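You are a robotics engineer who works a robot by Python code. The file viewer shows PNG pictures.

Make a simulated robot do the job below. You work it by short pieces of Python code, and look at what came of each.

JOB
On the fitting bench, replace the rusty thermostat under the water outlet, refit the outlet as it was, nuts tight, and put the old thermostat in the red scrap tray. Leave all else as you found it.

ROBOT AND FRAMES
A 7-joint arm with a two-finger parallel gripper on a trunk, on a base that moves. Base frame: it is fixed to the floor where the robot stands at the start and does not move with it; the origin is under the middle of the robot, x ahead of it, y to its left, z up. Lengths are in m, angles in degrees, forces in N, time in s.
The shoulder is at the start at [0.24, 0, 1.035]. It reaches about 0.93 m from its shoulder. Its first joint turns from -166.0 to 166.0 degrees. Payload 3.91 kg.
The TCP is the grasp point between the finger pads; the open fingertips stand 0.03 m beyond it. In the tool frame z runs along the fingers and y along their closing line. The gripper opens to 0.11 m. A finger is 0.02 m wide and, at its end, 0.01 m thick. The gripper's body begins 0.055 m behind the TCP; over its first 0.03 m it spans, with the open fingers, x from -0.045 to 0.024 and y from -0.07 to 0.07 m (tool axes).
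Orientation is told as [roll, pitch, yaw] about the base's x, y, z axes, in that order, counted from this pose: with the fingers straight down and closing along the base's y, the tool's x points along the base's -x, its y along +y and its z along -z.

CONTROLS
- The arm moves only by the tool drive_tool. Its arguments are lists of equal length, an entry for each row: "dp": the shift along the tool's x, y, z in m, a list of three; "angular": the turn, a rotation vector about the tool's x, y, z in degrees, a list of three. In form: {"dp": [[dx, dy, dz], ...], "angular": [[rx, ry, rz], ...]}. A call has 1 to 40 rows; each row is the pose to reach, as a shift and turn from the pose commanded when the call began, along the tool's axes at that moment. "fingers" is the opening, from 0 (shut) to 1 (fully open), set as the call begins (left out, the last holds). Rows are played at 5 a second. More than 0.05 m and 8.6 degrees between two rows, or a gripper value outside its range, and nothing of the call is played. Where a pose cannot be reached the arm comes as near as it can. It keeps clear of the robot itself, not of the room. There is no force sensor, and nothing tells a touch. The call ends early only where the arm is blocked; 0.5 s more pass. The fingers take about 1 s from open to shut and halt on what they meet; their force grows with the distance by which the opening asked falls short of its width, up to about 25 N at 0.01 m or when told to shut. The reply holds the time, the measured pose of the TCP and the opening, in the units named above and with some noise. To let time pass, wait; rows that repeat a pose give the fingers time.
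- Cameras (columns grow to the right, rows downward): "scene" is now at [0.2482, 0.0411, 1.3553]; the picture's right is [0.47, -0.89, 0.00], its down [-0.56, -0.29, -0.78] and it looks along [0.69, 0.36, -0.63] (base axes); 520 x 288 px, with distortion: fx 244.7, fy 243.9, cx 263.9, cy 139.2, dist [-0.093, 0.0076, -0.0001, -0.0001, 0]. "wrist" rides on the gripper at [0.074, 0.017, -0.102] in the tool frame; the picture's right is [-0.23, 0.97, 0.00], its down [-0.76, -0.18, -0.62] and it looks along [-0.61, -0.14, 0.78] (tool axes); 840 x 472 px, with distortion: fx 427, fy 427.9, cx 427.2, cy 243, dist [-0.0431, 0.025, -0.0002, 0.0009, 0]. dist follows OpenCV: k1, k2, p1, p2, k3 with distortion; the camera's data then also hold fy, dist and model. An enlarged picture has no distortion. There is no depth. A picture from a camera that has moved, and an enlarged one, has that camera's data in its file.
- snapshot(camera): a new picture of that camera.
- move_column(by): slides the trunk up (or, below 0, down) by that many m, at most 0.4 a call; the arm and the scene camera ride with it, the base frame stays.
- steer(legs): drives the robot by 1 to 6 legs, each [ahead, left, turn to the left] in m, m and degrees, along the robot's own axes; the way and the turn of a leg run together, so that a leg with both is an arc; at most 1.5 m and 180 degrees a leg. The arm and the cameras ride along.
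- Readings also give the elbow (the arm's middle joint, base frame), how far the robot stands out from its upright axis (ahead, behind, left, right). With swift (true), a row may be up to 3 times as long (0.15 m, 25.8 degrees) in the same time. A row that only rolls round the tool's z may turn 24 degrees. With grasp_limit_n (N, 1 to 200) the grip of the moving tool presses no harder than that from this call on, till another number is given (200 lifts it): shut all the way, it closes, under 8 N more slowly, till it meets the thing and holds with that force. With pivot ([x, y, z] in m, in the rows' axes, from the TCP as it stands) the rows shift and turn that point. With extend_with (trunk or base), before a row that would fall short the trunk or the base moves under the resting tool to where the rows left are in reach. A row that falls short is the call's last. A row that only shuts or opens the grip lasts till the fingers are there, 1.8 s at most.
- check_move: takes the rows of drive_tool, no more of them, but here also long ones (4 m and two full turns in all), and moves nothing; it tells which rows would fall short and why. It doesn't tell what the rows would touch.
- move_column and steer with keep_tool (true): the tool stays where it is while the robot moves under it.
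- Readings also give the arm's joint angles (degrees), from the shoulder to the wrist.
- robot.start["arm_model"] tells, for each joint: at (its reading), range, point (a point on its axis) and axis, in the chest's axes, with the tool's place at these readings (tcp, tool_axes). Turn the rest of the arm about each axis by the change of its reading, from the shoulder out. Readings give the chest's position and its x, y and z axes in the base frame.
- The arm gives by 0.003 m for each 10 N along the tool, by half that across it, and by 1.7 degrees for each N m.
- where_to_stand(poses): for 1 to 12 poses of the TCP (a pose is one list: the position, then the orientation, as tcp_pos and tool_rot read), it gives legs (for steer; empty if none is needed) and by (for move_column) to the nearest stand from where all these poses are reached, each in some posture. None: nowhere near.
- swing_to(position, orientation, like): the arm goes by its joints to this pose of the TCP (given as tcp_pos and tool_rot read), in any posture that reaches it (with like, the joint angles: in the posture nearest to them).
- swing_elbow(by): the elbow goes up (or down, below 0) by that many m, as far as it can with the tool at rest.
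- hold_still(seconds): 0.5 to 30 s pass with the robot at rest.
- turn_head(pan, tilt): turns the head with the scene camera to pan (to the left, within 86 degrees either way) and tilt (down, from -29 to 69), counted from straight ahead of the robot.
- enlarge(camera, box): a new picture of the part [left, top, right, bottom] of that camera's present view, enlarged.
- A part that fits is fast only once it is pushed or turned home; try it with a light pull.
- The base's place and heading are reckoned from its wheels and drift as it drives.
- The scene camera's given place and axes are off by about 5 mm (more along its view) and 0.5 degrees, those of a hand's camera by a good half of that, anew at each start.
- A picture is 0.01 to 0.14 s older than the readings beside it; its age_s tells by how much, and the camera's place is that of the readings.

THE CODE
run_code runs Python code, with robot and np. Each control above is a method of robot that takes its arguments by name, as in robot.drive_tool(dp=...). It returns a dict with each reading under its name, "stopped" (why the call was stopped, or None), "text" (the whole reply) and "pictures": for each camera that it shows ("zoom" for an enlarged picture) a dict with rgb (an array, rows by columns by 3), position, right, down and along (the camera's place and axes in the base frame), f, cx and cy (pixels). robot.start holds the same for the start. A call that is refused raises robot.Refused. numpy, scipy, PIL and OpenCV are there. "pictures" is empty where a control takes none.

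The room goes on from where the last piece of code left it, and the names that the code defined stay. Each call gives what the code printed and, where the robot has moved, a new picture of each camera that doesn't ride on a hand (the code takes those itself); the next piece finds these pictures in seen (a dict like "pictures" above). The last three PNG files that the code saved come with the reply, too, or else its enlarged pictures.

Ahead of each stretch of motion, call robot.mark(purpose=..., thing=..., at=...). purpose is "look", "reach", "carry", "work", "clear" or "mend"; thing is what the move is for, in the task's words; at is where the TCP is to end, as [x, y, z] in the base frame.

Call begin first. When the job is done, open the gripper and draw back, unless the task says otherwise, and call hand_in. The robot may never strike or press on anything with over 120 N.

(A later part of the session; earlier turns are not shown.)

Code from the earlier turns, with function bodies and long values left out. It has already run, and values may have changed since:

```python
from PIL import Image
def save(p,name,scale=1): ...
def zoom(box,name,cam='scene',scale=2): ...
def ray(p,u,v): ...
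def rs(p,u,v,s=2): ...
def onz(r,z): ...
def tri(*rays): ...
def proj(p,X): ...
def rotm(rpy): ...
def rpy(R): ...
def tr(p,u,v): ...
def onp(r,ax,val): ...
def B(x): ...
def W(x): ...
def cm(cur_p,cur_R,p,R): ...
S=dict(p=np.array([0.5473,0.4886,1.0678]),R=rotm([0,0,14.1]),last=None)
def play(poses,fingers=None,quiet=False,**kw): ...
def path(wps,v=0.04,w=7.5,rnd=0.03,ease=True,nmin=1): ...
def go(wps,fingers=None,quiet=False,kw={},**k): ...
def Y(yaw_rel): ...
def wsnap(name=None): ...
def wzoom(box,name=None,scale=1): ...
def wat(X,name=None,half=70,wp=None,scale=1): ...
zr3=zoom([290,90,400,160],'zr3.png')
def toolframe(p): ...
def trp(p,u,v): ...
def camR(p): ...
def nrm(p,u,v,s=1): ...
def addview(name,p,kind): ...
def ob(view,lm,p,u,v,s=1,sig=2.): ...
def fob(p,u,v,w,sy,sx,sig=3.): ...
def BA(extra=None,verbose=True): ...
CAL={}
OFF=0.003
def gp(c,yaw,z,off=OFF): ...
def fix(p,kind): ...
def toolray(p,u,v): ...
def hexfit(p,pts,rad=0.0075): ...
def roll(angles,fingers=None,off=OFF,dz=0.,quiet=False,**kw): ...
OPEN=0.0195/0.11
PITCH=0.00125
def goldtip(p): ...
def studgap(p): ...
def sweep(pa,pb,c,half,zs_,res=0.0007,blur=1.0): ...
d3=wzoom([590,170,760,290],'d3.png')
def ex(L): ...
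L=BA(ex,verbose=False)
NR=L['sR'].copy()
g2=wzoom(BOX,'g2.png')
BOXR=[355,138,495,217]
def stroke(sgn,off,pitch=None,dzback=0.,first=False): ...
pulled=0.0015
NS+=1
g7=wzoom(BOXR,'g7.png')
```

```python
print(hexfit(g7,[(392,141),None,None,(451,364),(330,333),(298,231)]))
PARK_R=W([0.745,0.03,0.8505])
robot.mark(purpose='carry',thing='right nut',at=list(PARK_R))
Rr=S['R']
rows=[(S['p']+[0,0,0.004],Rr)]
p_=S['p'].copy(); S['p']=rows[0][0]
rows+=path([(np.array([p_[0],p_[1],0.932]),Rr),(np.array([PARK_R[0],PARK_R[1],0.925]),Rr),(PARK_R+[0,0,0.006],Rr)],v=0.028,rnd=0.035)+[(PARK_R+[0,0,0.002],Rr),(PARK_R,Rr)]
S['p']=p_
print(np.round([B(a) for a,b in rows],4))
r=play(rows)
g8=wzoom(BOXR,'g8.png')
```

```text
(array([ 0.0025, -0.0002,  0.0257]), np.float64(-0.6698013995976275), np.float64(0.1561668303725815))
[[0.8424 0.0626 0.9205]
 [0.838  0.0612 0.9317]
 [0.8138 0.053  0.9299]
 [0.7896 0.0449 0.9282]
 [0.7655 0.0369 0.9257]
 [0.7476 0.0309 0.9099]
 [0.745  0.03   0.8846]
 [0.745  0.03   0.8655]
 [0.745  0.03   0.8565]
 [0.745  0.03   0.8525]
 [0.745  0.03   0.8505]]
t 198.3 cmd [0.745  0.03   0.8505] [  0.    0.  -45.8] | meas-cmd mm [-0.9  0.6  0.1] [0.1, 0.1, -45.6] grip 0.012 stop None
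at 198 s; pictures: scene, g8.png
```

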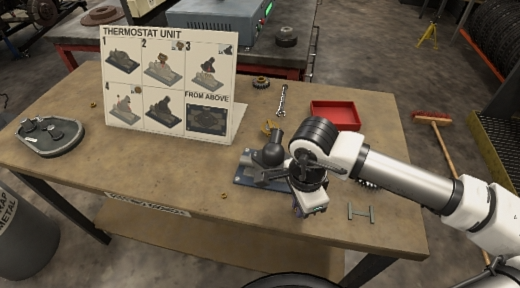

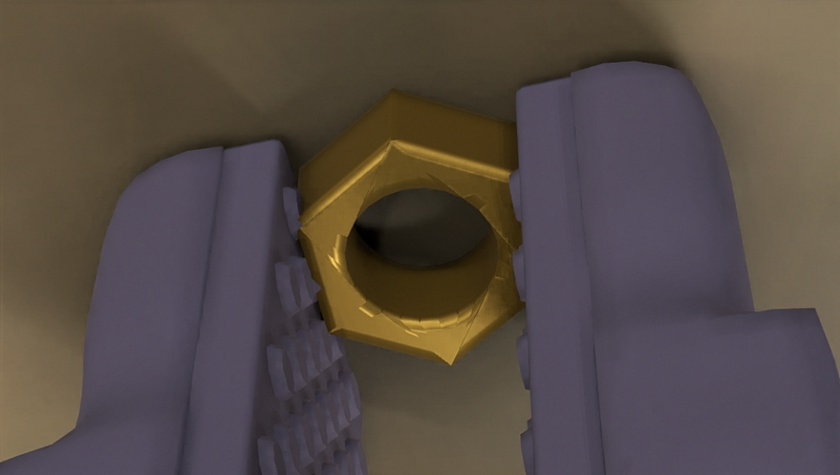

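```python
robot.mark(purpose='clear',thing='right nut',at=list(PARK_R+[0,0,0.02]))
r=play([(S['p'],S['R']),(S['p']+[0,0,0.006],S['R']),(S['p']+[0,0,0.02],S['R'])],fingers=0.021/0.11)
g9=wat(PARK_R+[0,0,-0.025],'g9.png')
CEN=(L['sL']+L['sR'])/2; YO=-25
robot.mark(purpose='reach',thing='water outlet',at=[CEN[0],CEN[1],0.9125])
r=go([(W([0.765,0.045,0.968]),Y(-47)),(np.array([CEN[0],CEN[1],0.972]),Y(YO)),(np.array([CEN[0],CEN[1],0.95]),Y(YO))],fingers=0.071/0.11,v=0.035,rnd=0.03)
wg=wsnap('w.png'); zs=zoom([228,128,315,177],'zs.png')
```

```text
t 199.7 cmd [0.745  0.03   0.8705] [  0.    0.  -45.8] | meas-cmd mm [-1.8  0.6 -1. ] [0.1, 0.1, -45.6] grip 0.0214 stop None
t 201.7 cmd [0.8408 0.1087 0.95  ] [  0.    0.  -10.8] | meas-cmd mm [-0.3  0.2  0. ] [0.1, 0.0, -10.5] grip 0.0707 stop None
at 202 s; pictures: scene, g9.png, w.png, zs.png
```

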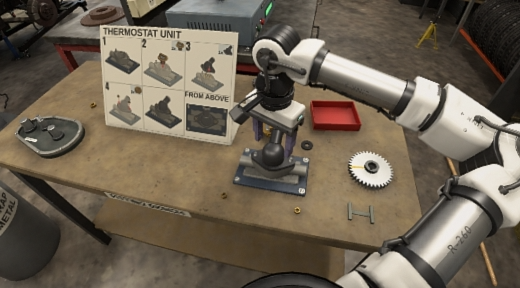

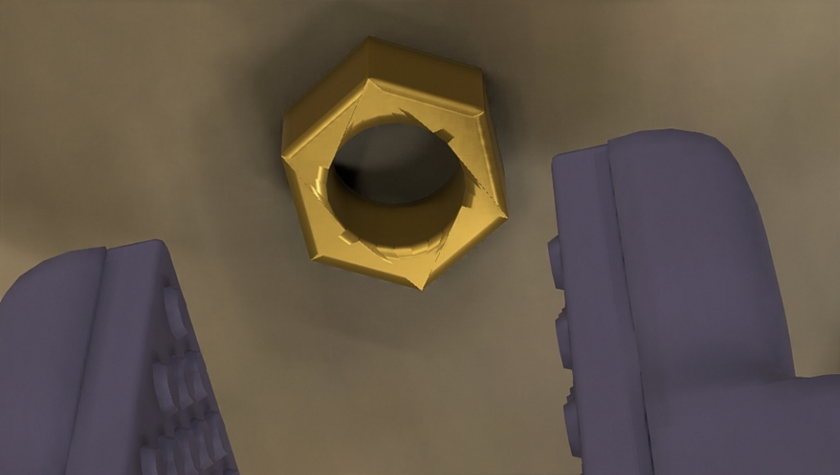

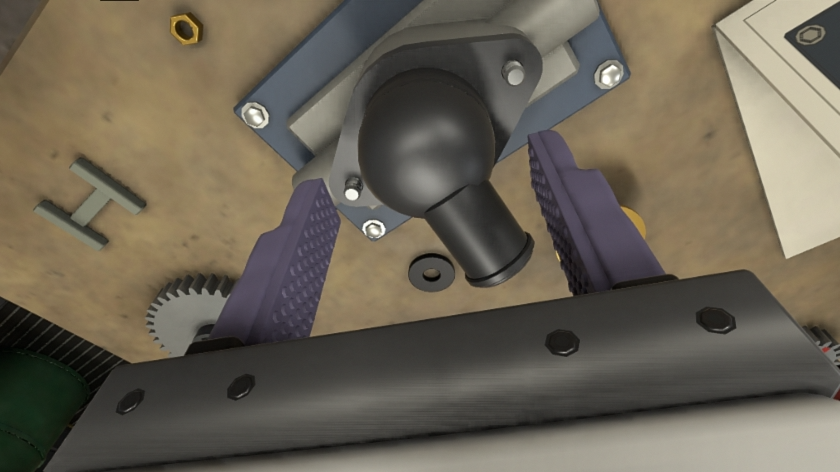

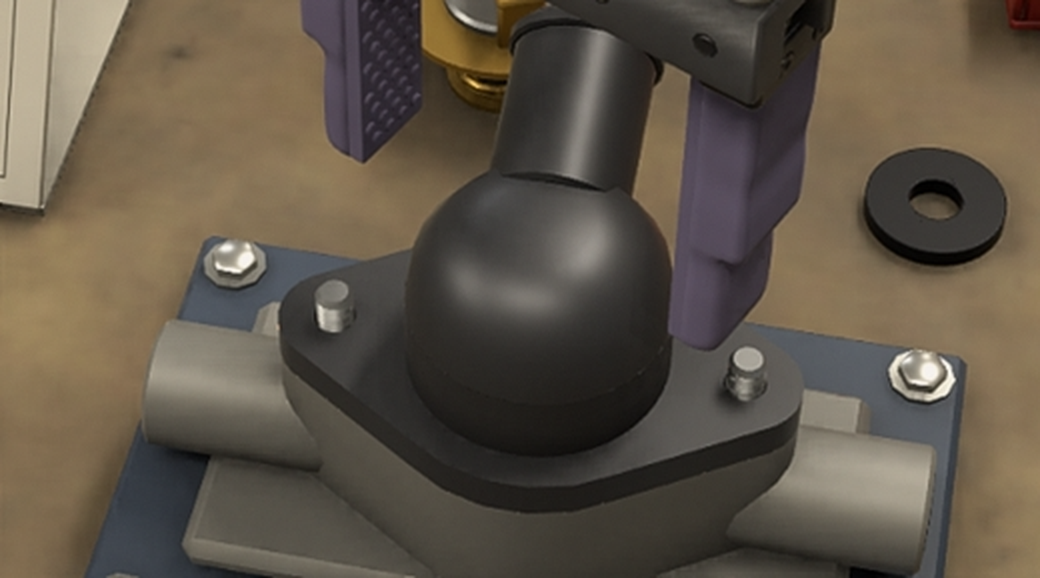

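```python
def tile(ps,name,cols=2):
    ims=[p['rgb'] for p in ps]
    while len(ims)%cols: ims.append(np.zeros_like(ims[0]))
    Image.fromarray(np.vstack([np.hstack(ims[i:i+cols]) for i in range(0,len(ims),cols)]).astype(np.uint8)).save(name)
h1=wat(L['sL'],half=45,wp=wg);h2=wat(L['sR'],half=45,wp=wg);h3=wat(L['fr'],half=45,wp=wg);h4=wat(L['bl'],half=45,wp=wg);h5=wat(L['br'],half=45,wp=wg);h6=wzoom([140,4,230,55])
tile([h1,h2,h3,h4],'t1.png');tile([h5,h6],'t2.png')
```

```text
at 202 s; pictures: t1.png, t2.png
```

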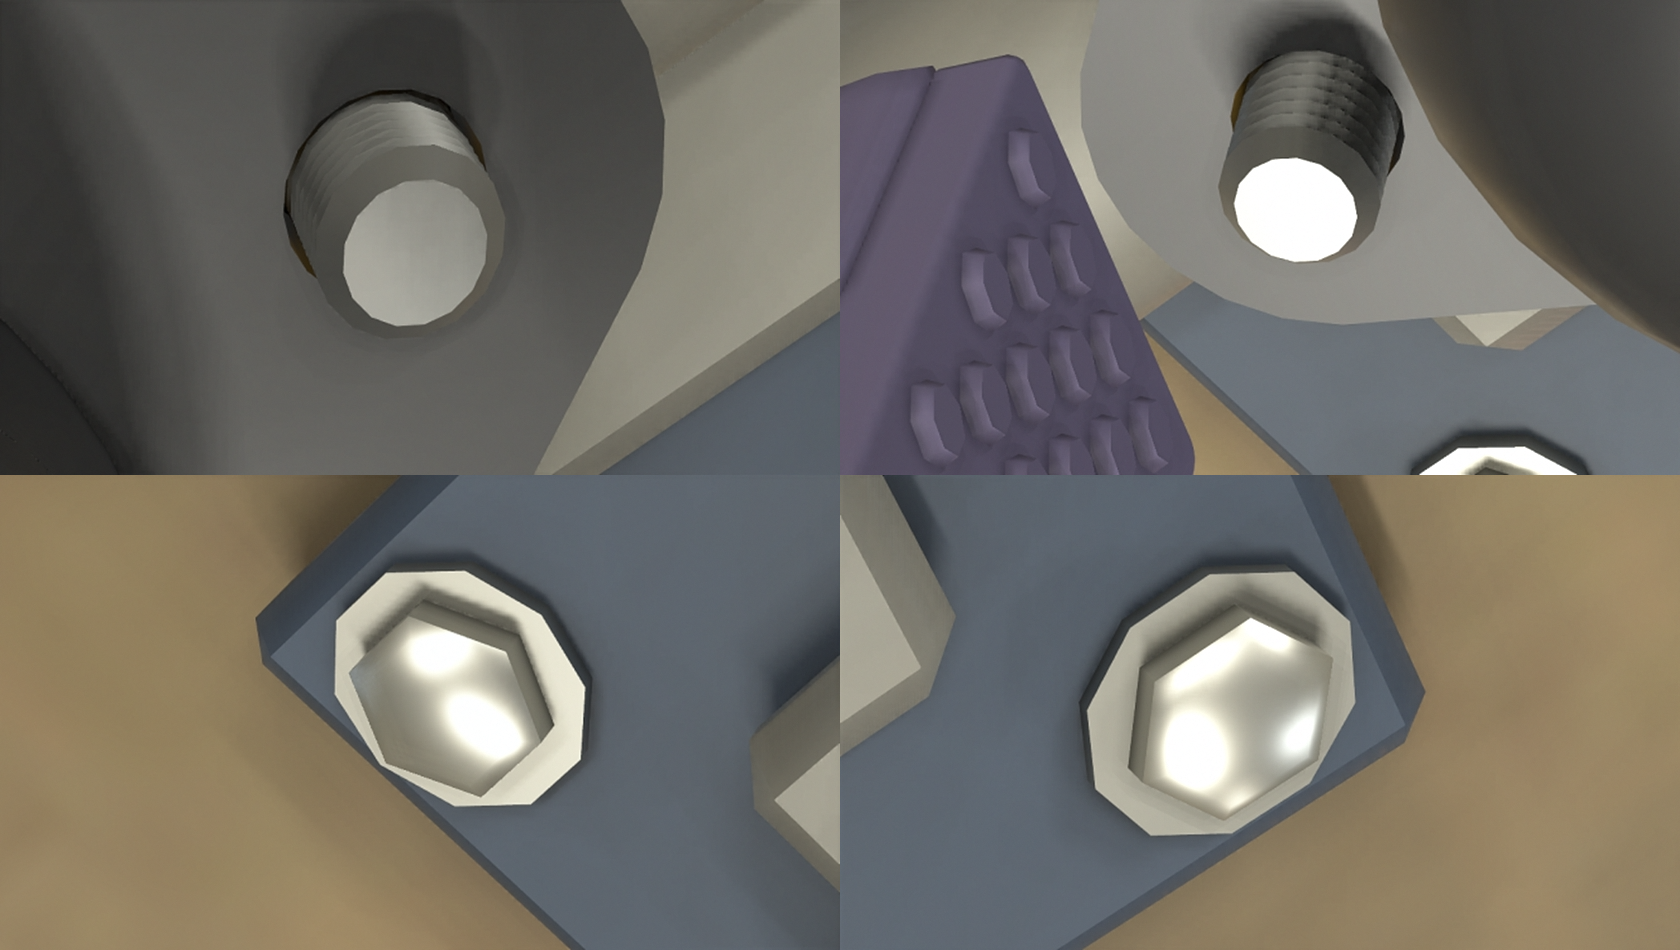

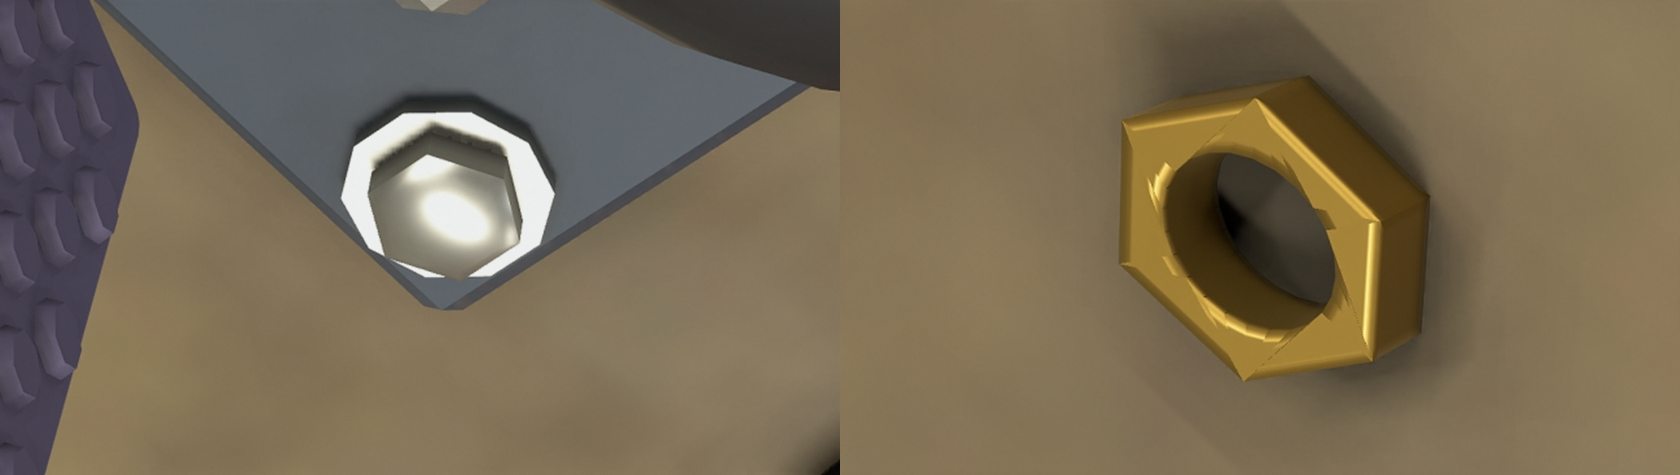

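```python
addview('wg',h1,'w')
ob('wg','sL',h1,415,253);ob('wg','sR',h2,1296-840,209.5)
ob('wg','fr',h3,*(np.mean([(411,615),(507,652),(542,742),(481,797),(385,763),(350,674)],0)-[0,475]))
ob('wg','bl',h4,*(np.mean([(1251,618),(1333,657),(1318,760),(1226,819),(1143,782),(1154,681)],0)-[840,475]))
ob('wg','br',h5,*np.mean([(428,155),(504,178),(520,243),(461,281),(385,259),(369,195)],0))
addview('wg2',g2,'w'); ob('wg2','sR',g2,373,166,1,3)
L=BA(ex); print({k:np.round(v*1000,2) for k,v in CAL['dv'].items()})
CEN=(L['sL']+L['sR'])/2
r=go([(np.array([CEN[0],CEN[1],0.9132]),Y(YO))],v=0.015)
wh=wsnap('w0.png')
r=play([(S['p'],S['R'])],fingers=0)
wi=wsnap('w.png'); zs=zoom([228,128,315,177],'zs.png')
```

```text
cost 26.611934932423367 n 234 132
wrist d (tool axes) mm [ 1.8371  0.394  -1.7318] [ 0.0026  0.0228 -0.1241] sd [0.3211 1.0739 1.3878]
scene [-3.2136 -0.4838  5.7645] [-0.0251 -0.1502  0.2892]
finger [0.0099 0.0009 0.0294] [0.0002 0.0001 0.0017]
bl [0.8889 0.1889 0.8355] [0.4 0.4 1.8]
br [0.8888 0.029  0.8356] [0.4 0.4 1.8]
fl [0.7931 0.1891 0.8356] [0.3 0.3 1.7]
fr [0.7928 0.0295 0.8356] [0.3 0.5 1.8]
hc [0.8067 0.1757 0.8363] [1.2 0.9 4. ]
n0 [0.8446 0.1586 0.8865] [0.2 0.3 1.7]
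n1 [0.8482 0.1522 0.8865] [0.2 0.3 1.7]
n2 [0.8445 0.1458 0.8865] [0.2 0.3 1.7]
n3 [0.837  0.1458 0.8865] [0.2 0.3 1.7]
n4 [0.8334 0.1522 0.8865] [0.2 0.3 1.7]
n5 [0.837  0.1586 0.8865] [0.2 0.3 1.7]
n6 [0.8445 0.1587 0.8803] [0.2 0.3 1.8]
pc [0.7851 0.1971 0.8315] [0.3 0.3 1.7]
sL [0.8408 0.1522 0.8881] [0.2 0.3 1.7]
sR [0.8407 0.0662 0.888 ] [0.2 0.3 1.7]
{'w1': array([-0.01, -0.02, -0.04, -0.07,  0.37, -0.12]), 'wa': array([ 0.28, -0.2 ,  0.03, -0.82, -0.96,  0.73]), 'wb': array([-0.15,  0.05, -0.03,  0.17,  0.28, -0.43]), 's1': array([ 0.01,  0.  ,  0.  , -0.05, -0.11, -0.01]), 's2': array([-0.  ,  0.01, -0.01,  0.11,  0.07, -0.03]), 'wc': array([ 0.37,  0.07, -0.06,  0.28, -0.82,  0.58]), 's3': array([-0.  , -0.  , -0.  ,  0.05,  0.1 , -0.  ]), 'wd': array([-0.18, -0.61, -0.07, -1.39,  0.91, -1.03]), 'we': array([-0.04,  0.22, -0.17,  0.83,  0.46,  0.42]), 'wf': array([-0.27,  0.87, -0.16,  2.34,  0.68, -0.75]), 'wg': array([ 0.1 , -0.31,  1.08, -1.3 , -1.78,  0.3 ]), 'wg2': array([-0.06,  0.08, -0.02,  0.25,  0.14, -0.14])}
t 203.0 cmd [0.8407 0.1092 0.9132] [  0.    0.  -10.8] | meas-cmd mm [-0.1  0.2 -1.6] [0.1, 0.0, -10.6] grip 0.0707 stop None
t 204.3 cmd [0.8407 0.1092 0.9132] [  0.    0.  -10.8] | meas-cmd mm [-0.5  0.5 -0.5] [-0.1, 0.0, -10.7] grip 0.0544 stop None
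at 204 s; pictures: scene, w0.png, w.png, zs.png
```

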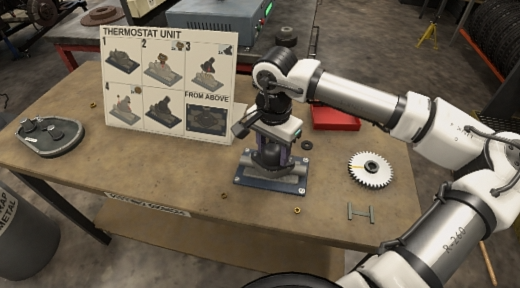

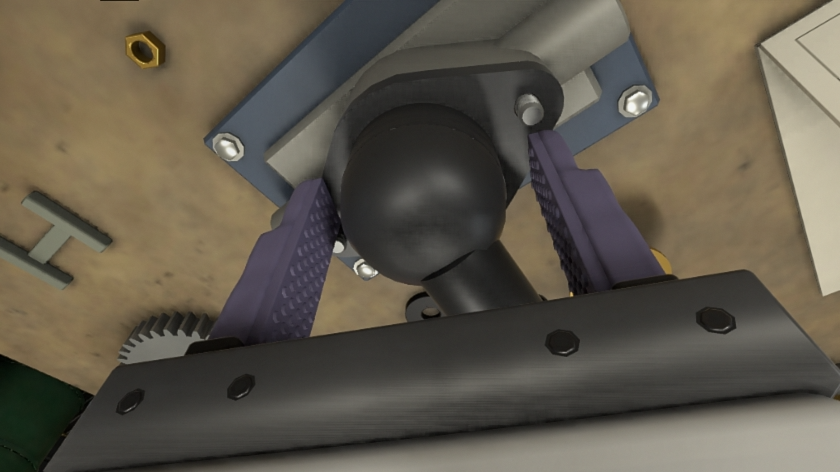

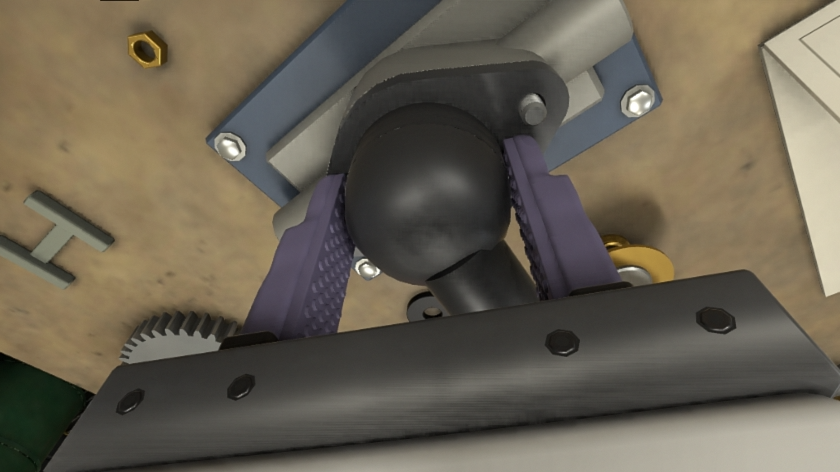

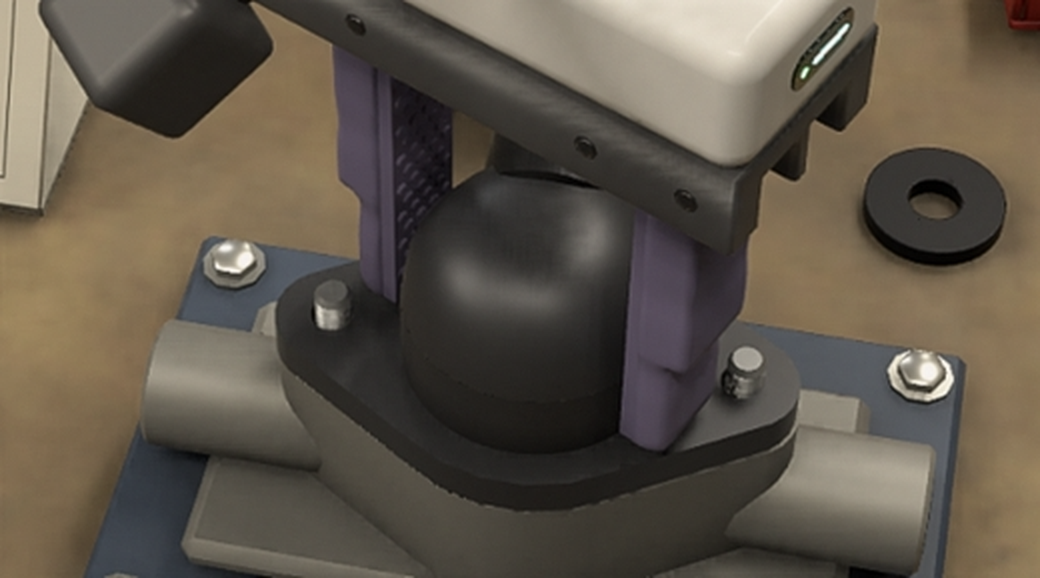

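```python
OB1=[480,50,600,150]; OB2=[320,50,500,160]
o1=wzoom(OB1);o2=wzoom(OB2)
POSE_O=(S['p'].copy(),S['R'].copy())
PARK_O=W([0.795,0.29,0.8617])
robot.mark(purpose='carry',thing='water outlet',at=list(PARK_O))
p_=S['p']-S['R'][:,1]*0.0006
r=play([(p_+[0,0,h],S['R']) for h in (0.001,0.004,0.009,0.016,0.026,0.036,0.042)])
wj=wsnap('w.png'); o3=wzoom(OB1);o4=wzoom(OB2); tile([o1,o2,o3,o4],'t1.png'); zs=zoom([228,128,315,177],'zs.png')
```

```text
t 206.1 cmd [0.8405 0.1086 0.9552] [  0.    0.  -10.8] | meas-cmd mm [0.  0.8 0.7] [-0.1, 0.1, -10.7] grip 0.0544 stop None
at 206 s; pictures: scene, w.png, t1.png, zs.png
```

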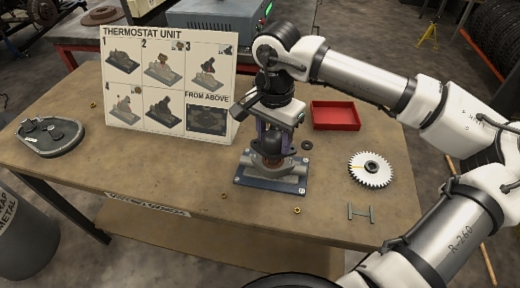

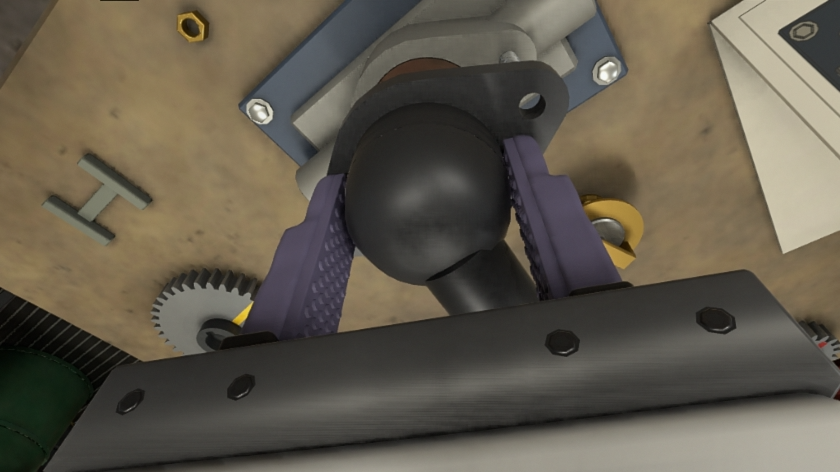

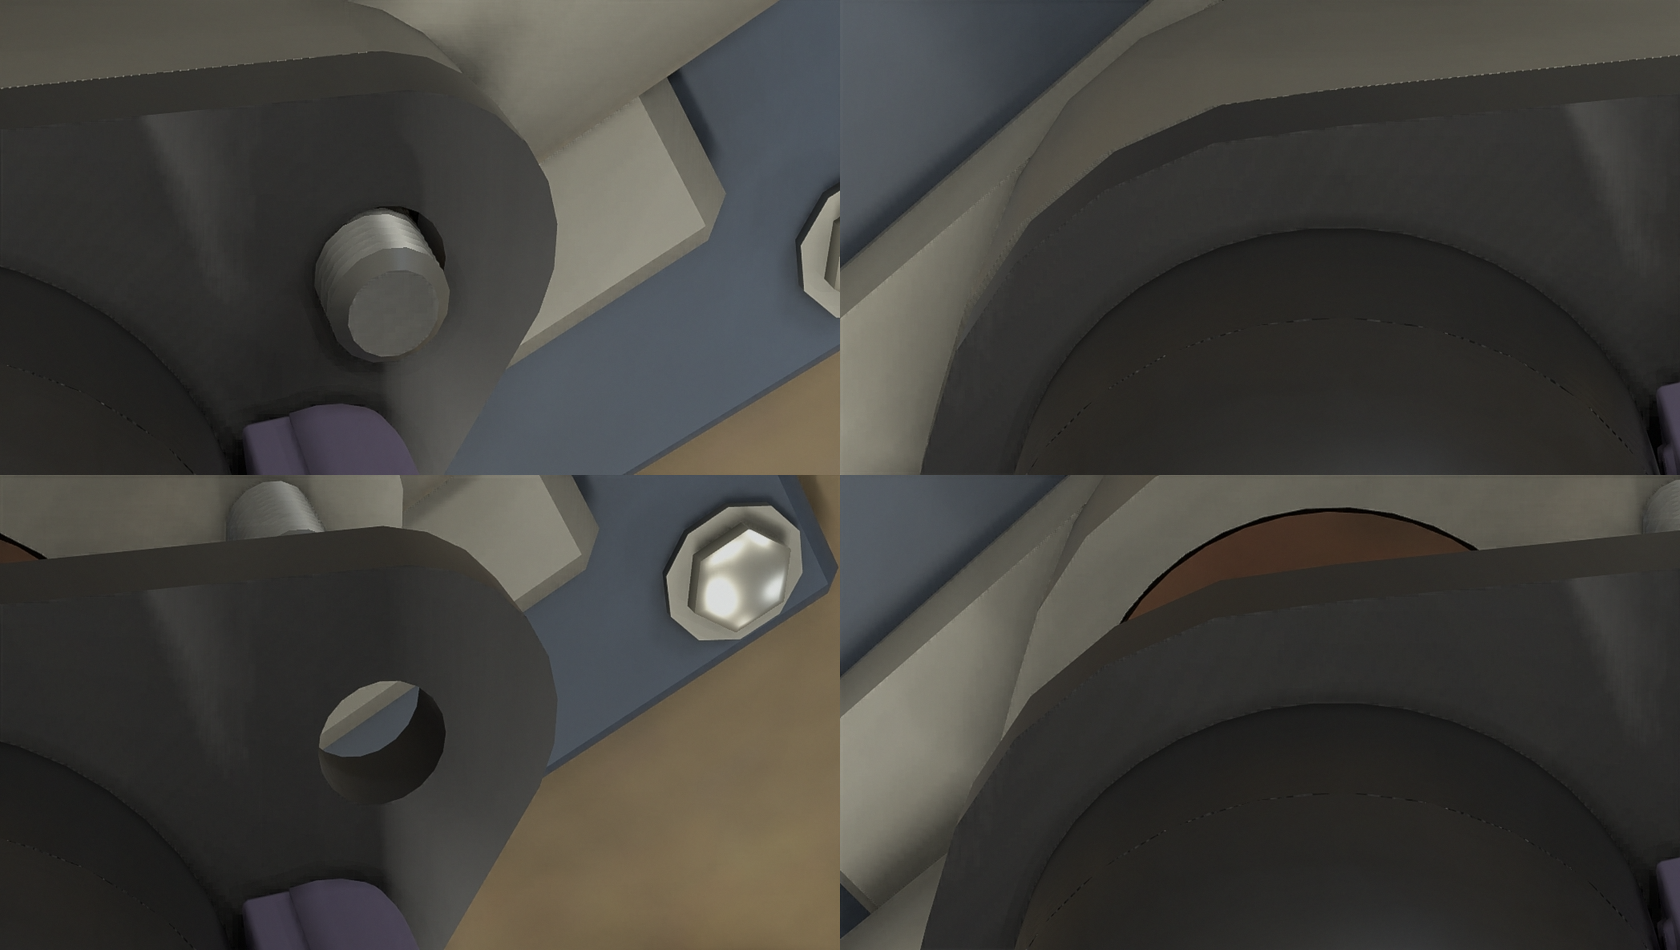

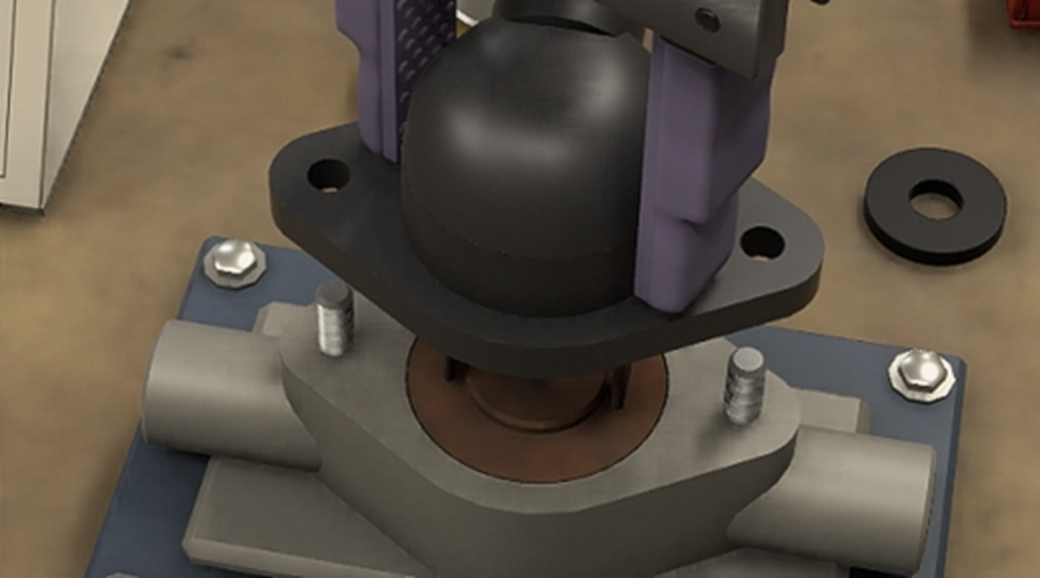

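```python
zq=fix(zs,'s')
rim=[(407,378),(420,422),(470,467),(540,483),(610,466),(655,425),(668,381)]
for z in (0.869,0.871,0.873):
    P=np.array([B(onz(rs(zq,u,v),z)) for u,v in rim]);A=np.c_[2*P[:,:2],np.ones(len(P))];s=np.linalg.lstsq(A,(P[:,:2]**2).sum(1),rcond=None)[0];print(z,s[:2],np.sqrt(s[2]+s[0]**2+s[1]**2))
top=onp(toolray(o4,371,143),2,0.033); o,d=toolray(o4,383,104); t=np.linalg.lstsq(d[:2,None],(top-o)[:2],rcond=None)[0][0]; print(top,o+t*d)
print(B(onz(rs(zq,333,293),0.888)),B(onz(rs(zq,746,359),0.888)))
```

```text
0.869 [0.8426 0.1093] 0.027272053628512375
0.871 [0.841  0.1091] 0.027156692823431833
0.873 [0.8395 0.1088] 0.027041332018333124
[ 0.0349 -0.0016  0.033 ] [ 0.0347 -0.0012  0.0425]
[0.8407 0.1522 0.888 ] [0.8409 0.0665 0.888 ]
at 206 s; pictures: none, as the robot has not moved
```

```python
PARK_O=W([0.795,0.29,0.8619]); Ro=Y(YO)
rows=path([(np.array([PARK_O[0],PARK_O[1],0.955]),Ro),(PARK_O+[0,0,0.007],Ro)],v=0.03,rnd=0.04)+[(PARK_O+[0,0,0.0025],Ro),(PARK_O,Ro)]
r=play(rows)
o5=wzoom(OB1);o6=wzoom(OB2); wk=wsnap('w.png'); zs=zoom([228,128,315,177],'zs.png'); zp=zoom([160,135,247,184],'zp.png')
```

```text
t 209.1 cmd [0.795  0.29   0.8619] [  0.    0.  -10.8] | meas-cmd mm [1.3 0.8 0.6] [0.0, 0.0, -10.7] grip 0.0544 stop None
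at 209 s; pictures: scene, w.png, zs.png, zp.png
```

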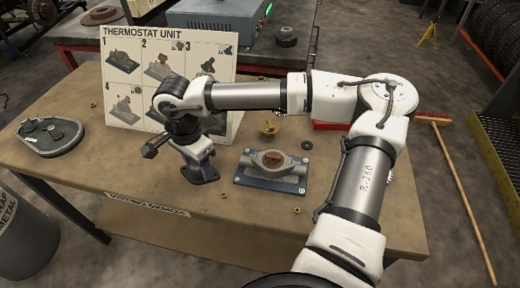

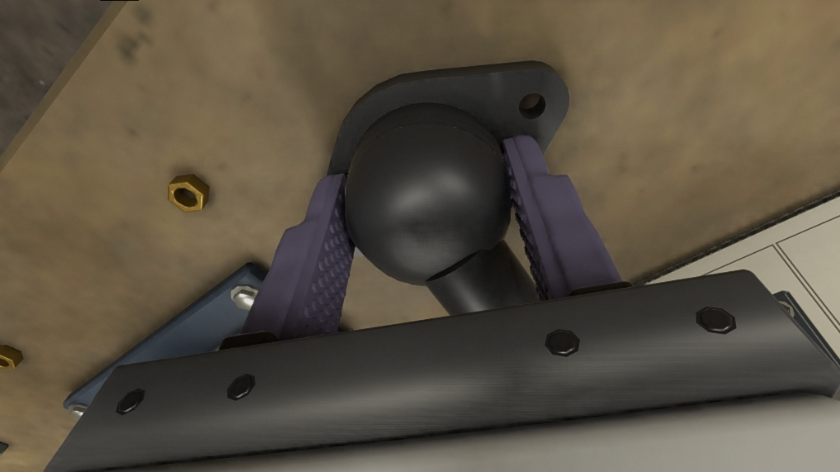

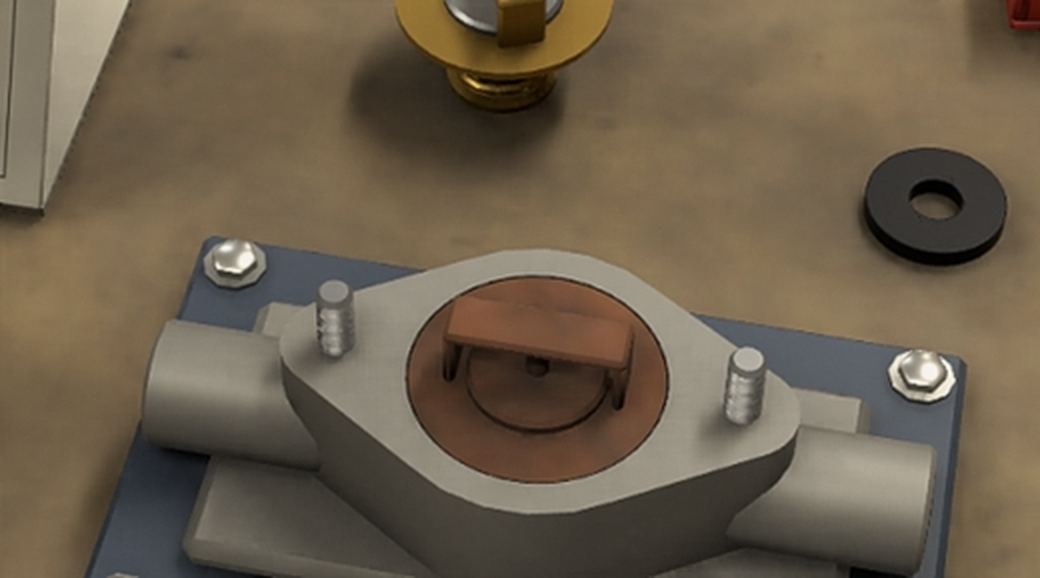

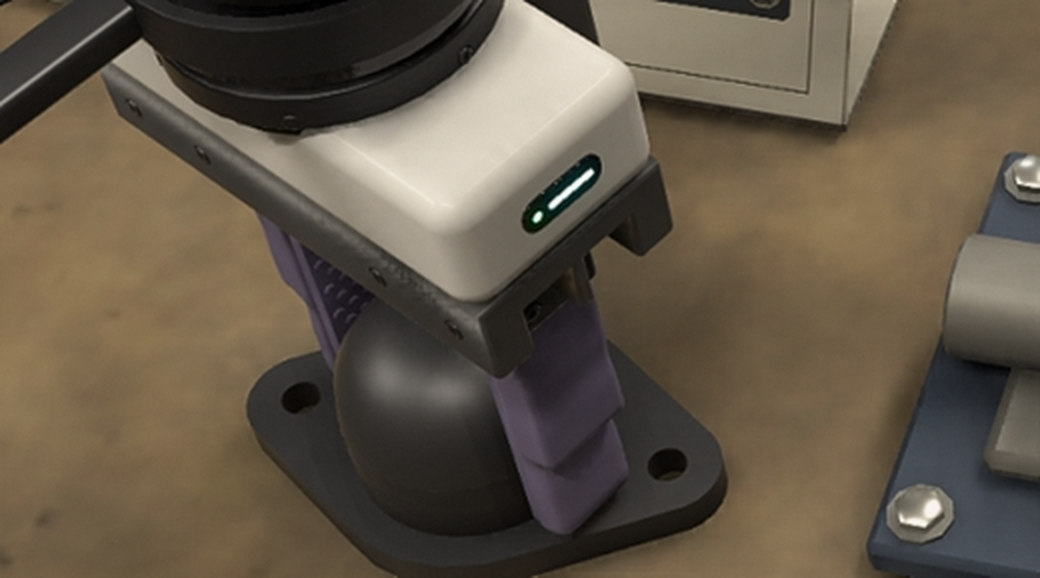

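```python
zold=zs; zq=fix(zs,'s')
for z in (0.883,0.886,0.889):
    P=np.array([B(onz(rs(zq,u,v),z)) for u,v in [(458,296),(635,322),(629,364),(447,336)]]);print(z,P.mean(0),np.linalg.norm(P[0]-P[1]),np.linalg.norm(P[1]-P[2]),np.degrees(np.arctan2(*(P[0]+P[3]-P[1]-P[2])[1::-1])))
znew=zoom([240,105,298,138],'znew.png'); nl1=wzoom([143,168,233,219]); 
robot.mark(purpose='clear',thing='water outlet',at=list(PARK_O+[0,0,0.06]))
r=play([(S['p'],S['R'])],fingers=0.07/0.11)
o7=wzoom(OB1);o8=wzoom(OB2); tile([o5,o6,o7,o8],'t1.png')
```

```text
0.883 [0.8441 0.1089 0.883 ] 0.03722440506919427 0.011160588392369638 90.82985766925859
0.886 [0.8417 0.1085 0.886 ] 0.03698100922973431 0.011087613665827166 90.82985766925853
0.889 [0.8393 0.1081 0.889 ] 0.036737613390274405 0.011014638939284808 90.82985766925839
t 209.9 cmd [0.795  0.29   0.8619] [  0.    0.  -10.8] | meas-cmd mm [1.3 0.8 0.7] [0.0, 0.0, -10.7] grip 0.0702 stop None
at 210 s; pictures: scene, znew.png, t1.png
```

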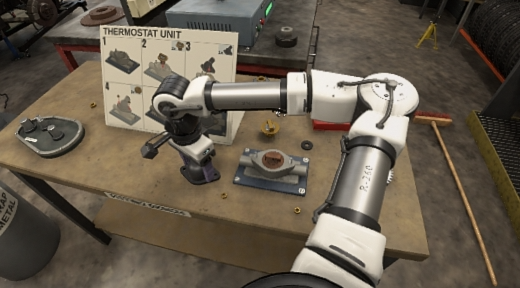

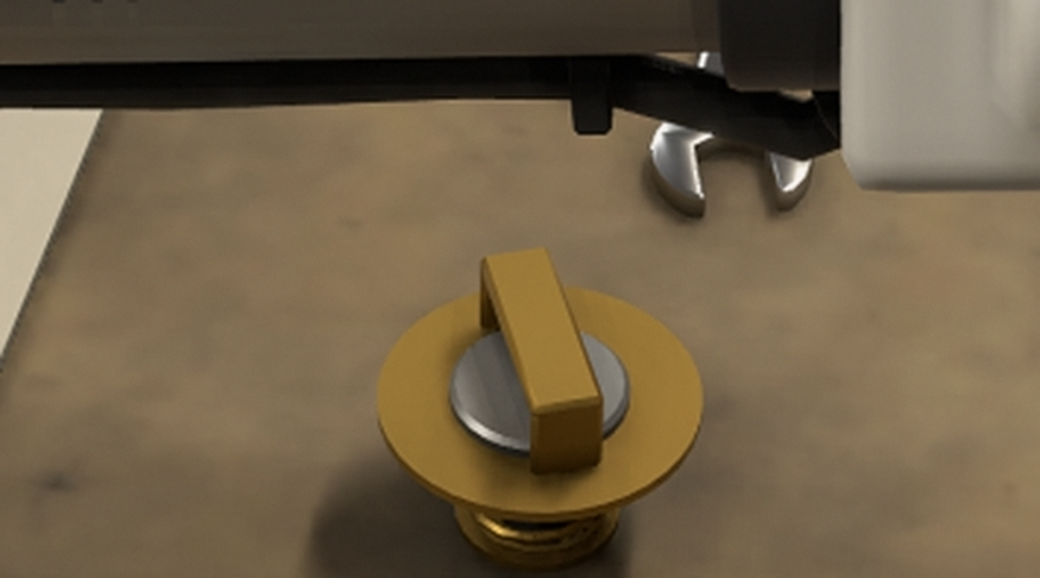

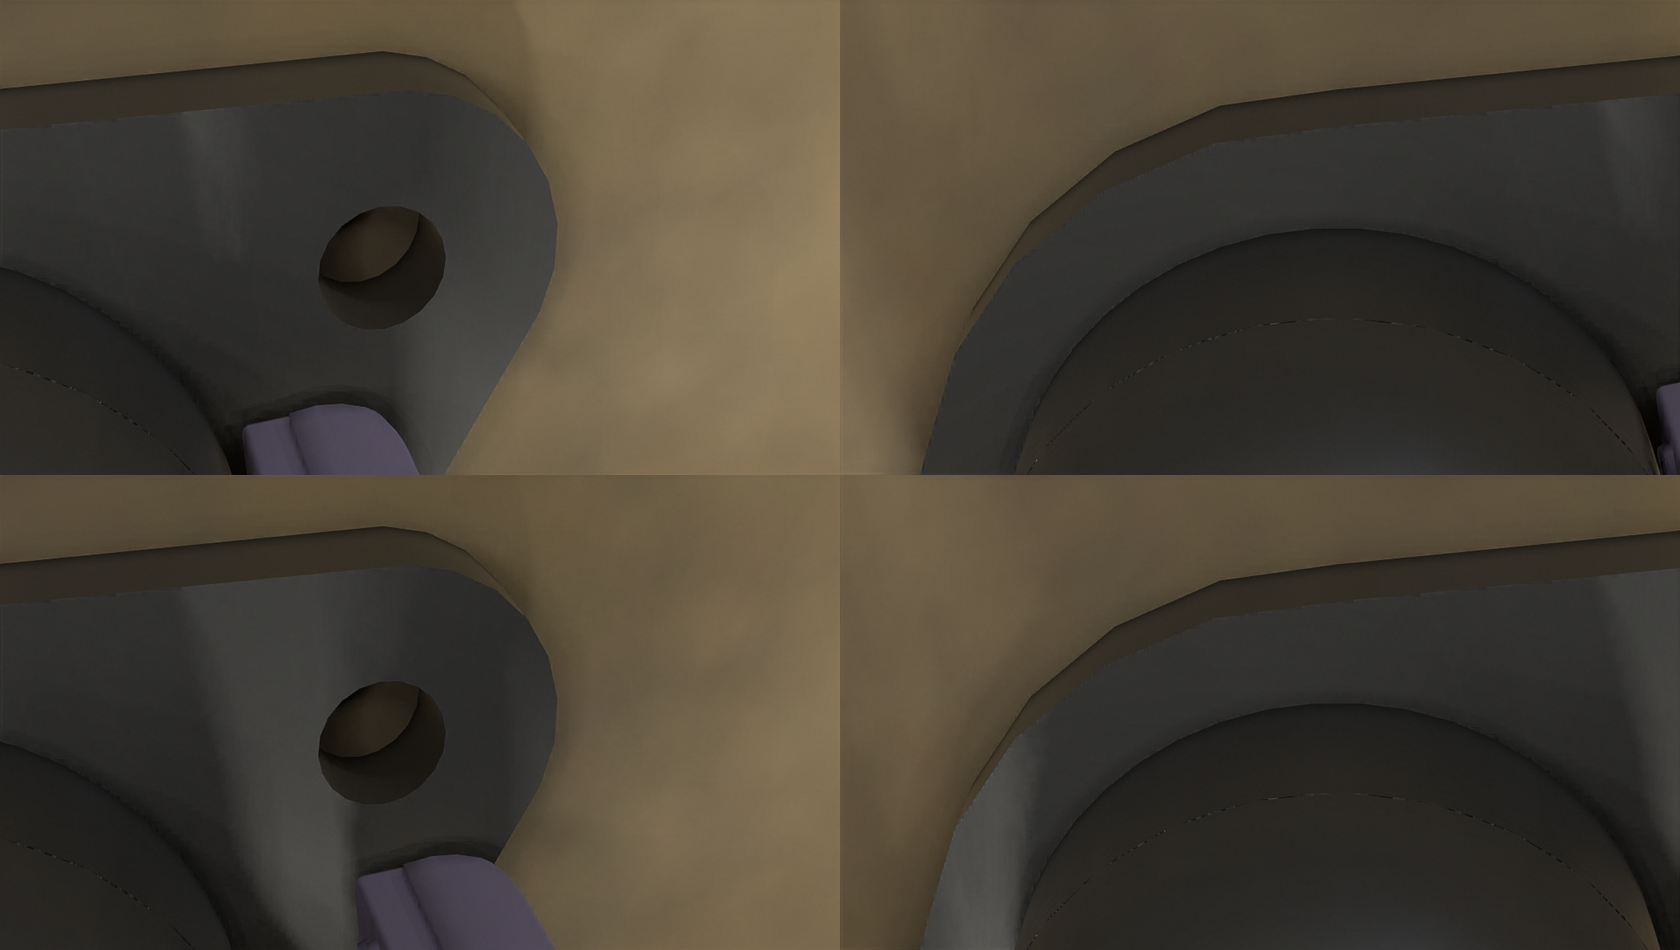

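```python
robot.mark(purpose='reach',thing='rusty thermostat',at=[CEN[0],CEN[1],0.9045])
r=go([(np.array([PARK_O[0],PARK_O[1],0.95]),Y(YO)),(np.array([CEN[0],CEN[1],0.95]),Y(0.5))],v=0.035,rnd=0.03)
wl=wsnap('w.png'); t1=wat(np.array([CEN[0],CEN[1],0.878]),'t1.png',half=125,wp=wl)
```

```text
t 212.4 cmd [0.8407 0.1092 0.95  ] [ 0.   0.  14.7] | meas-cmd mm [ 0.8 -0.2 -0.8] [0.2, 0.1, 14.6] grip 0.0702 stop None
at 212 s; pictures: scene, w.png, t1.png
```

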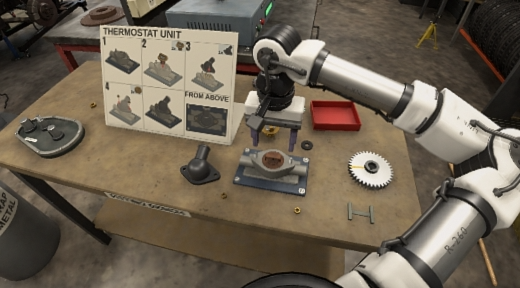

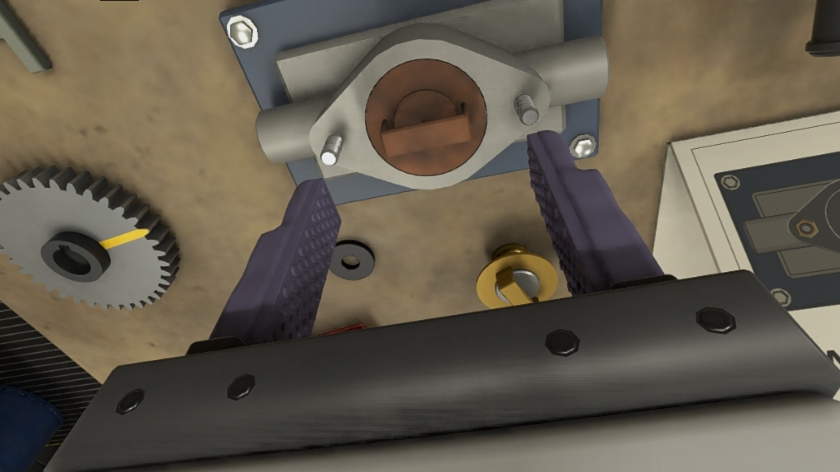

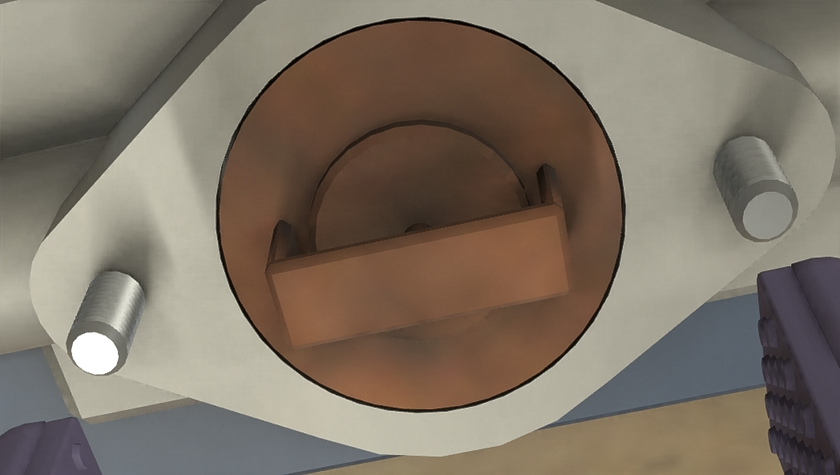

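```python
tq=fix(t1,'w')
def circ(P):
    P=np.array(P);A=np.c_[2*P[:,:2],np.ones(len(P))];s=np.linalg.lstsq(A,(P[:,:2]**2).sum(1),rcond=None)[0];return s[:2],np.sqrt(s[2]+s[0]**2+s[1]**2)
print('studs',B(onz(ray(tq,767,215),0.888)),B(onz(ray(tq,95,353),0.888)))
print('rim',circ([B(onz(ray(tq,u,v),0.871)) for u,v in [(420,17),(625,212),(420,412),(216,215),(290,62),(560,72),(555,362),(280,358)]]))
P=np.array([B(onz(ray(tq,u,v),0.887)) for u,v in [(269,272),(563,211),(570,292),(291,348)]]);print(P.mean(0),P)
t2=wzoom([462,235,582,315],'t2.png')
a=fix(d3,'w');b=fix(znew,'s')
Q=[]
for (u,v),(u2,v2) in zip([(321,308),(640,277),(613,343),(305,373)],[(533,409),(486,258),(546,248),(600,399)]):
    x,e=tri(ray(a,u,v),rs(b,u2,v2));Q.append(x);print(B(x),e)
Q=np.array(Q);TN=Q.mean(0);dd=B(Q[1]+Q[2]-Q[0]-Q[3]);print(B(TN),np.degrees(np.arctan2(dd[1],dd[0])))
zt=fix(zr3,'s')
for z in (0.82,):
    print([B(onz(rs(zt,u,v),z)) for u,v in [(252,331),(626,339)]],[B(onz(rs(zt,u,v),z+0.003)) for u,v in [(250,146),(562,150)]])
print([B(onz(rs(zt,u,v),0.85)) for u,v in [(266,276),(646,283),(580,98),(237,93)]])
```

```text
studs [0.8416 0.1518 0.888 ] [0.8414 0.0658 0.888 ]
rim (array([0.8415, 0.1087]), np.float64(0.027402994064655718))
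[0.8414 0.109  0.887 ] [[0.836  0.0907 0.887 ]
 [0.8361 0.1278 0.887 ]
 [0.8468 0.127  0.887 ]
 [0.8466 0.0905 0.887 ]]
[0.9553 0.1394 0.8643] [0.0004, 0.0004]
[0.9897 0.1541 0.8634] [0.0004, 0.0004]
[0.9937 0.1448 0.8637] [0.0003, 0.0003]
[0.9604 0.1294 0.8636] [0.0004, 0.0004]
[0.9748 0.1419 0.8637] 24.003816497553707
[array([1.018 , 0.0167, 0.82  ]), array([ 1.0423, -0.1212,  0.82  ])] [array([1.124 , 0.0256, 0.823 ]), array([ 1.1474, -0.1004,  0.823 ])]
[array([1.0165, 0.0157, 0.85  ]), array([ 1.0409, -0.1199,  0.85  ]), array([ 1.1473, -0.1006,  0.85  ]), array([1.1227, 0.0346, 0.85  ])]
at 212 s; pictures: t2.png
```

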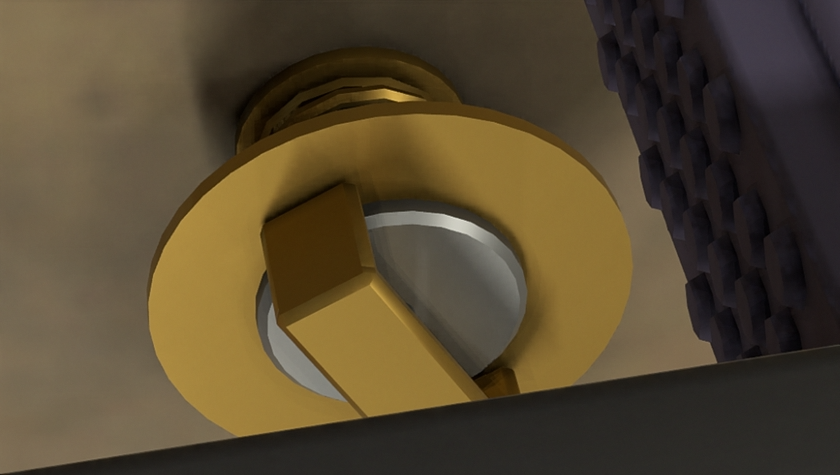

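```python
GO=W([0.8409,0.1090,0.9047])
rows=[(S['p']+(GO-S['p'])*f,Y(0.5*(1-f))) for f in (0.05,0.15,0.32,0.55,0.78,0.93,1.0)]
r=play(rows,fingers=0.049/0.11)
TB=[330,85,530,215]
t3=wzoom(TB)
r=play([(S['p'],S['R'])],fingers=0)
t4=wzoom(TB); wm=wsnap('w.png'); tile([t3,t4],'t1.png')
```

```text
t 214.3 cmd [0.8409 0.109  0.9047] [ 0.   0.  14.2] | meas-cmd mm [0.7 1.  0.4] [0.1, 0.1, 14.2] grip 0.0491 stop None
t 215.4 cmd [0.8409 0.109  0.9047] [ 0.   0.  14.2] | meas-cmd mm [0.8 0.5 0.4] [0.1, 0.1, 14.2] grip 0.0374 stop None
at 215 s; pictures: scene, w.png, t1.png
```

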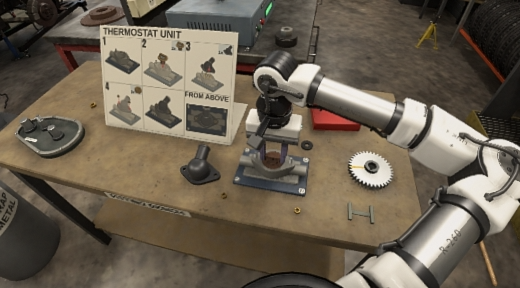

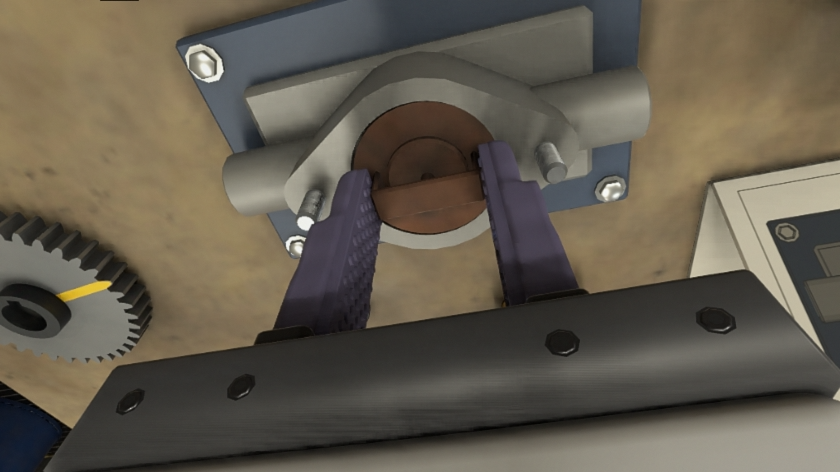

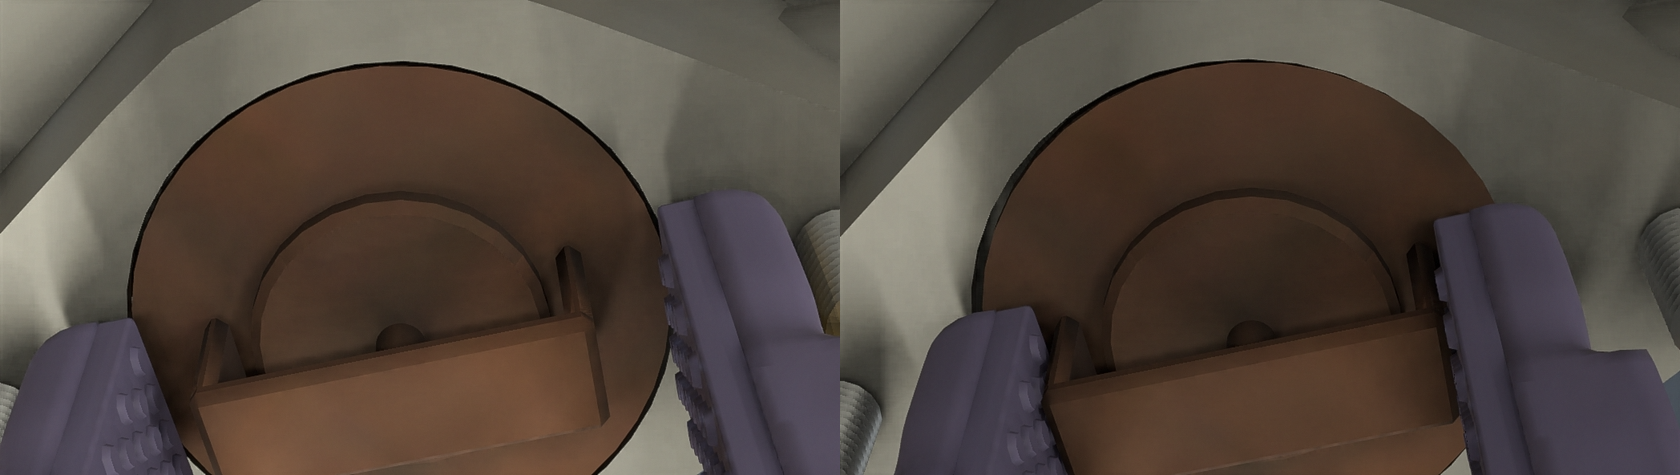

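```python
TRAY=W([1.078,-0.042,0.8848])
robot.mark(purpose='carry',thing='rusty thermostat to the red scrap tray',at=list(TRAY))
p0=S['p'].copy(); p_=S['p']-S['R'][:,1]*0.0009
rows=[(p_+[0,0,h],Y(0)) for h in (0.002,0.008,0.02,0.036)]
S['p']=rows[-1][0]
rows+=path([(p_+[0,0,0.075],Y(0)),(np.array([TRAY[0],TRAY[1],0.965]),Y(-35)),(TRAY+[0,0,0.008],Y(-35))],v=0.036,rnd=0.03)+[(TRAY+[0,0,0.0025],Y(-35)),(TRAY,Y(-35))]
S['p']=p0
r=play(rows)
t5=wzoom(TB); wn=wsnap('w.png'); zs=zoom([228,128,315,177],'zs.png'); zt2=zoom([295,85,382,140],'zt.png')
```

```text
t 219.2 cmd [ 1.078  -0.042   0.8848] [  0.    0.  -20.8] | meas-cmd mm [-0.8 -1.5  0.4] [0.3, 0.1, -20.7] grip 0.0374 stop None
at 219 s; pictures: scene, w.png, zs.png, zt.png
```

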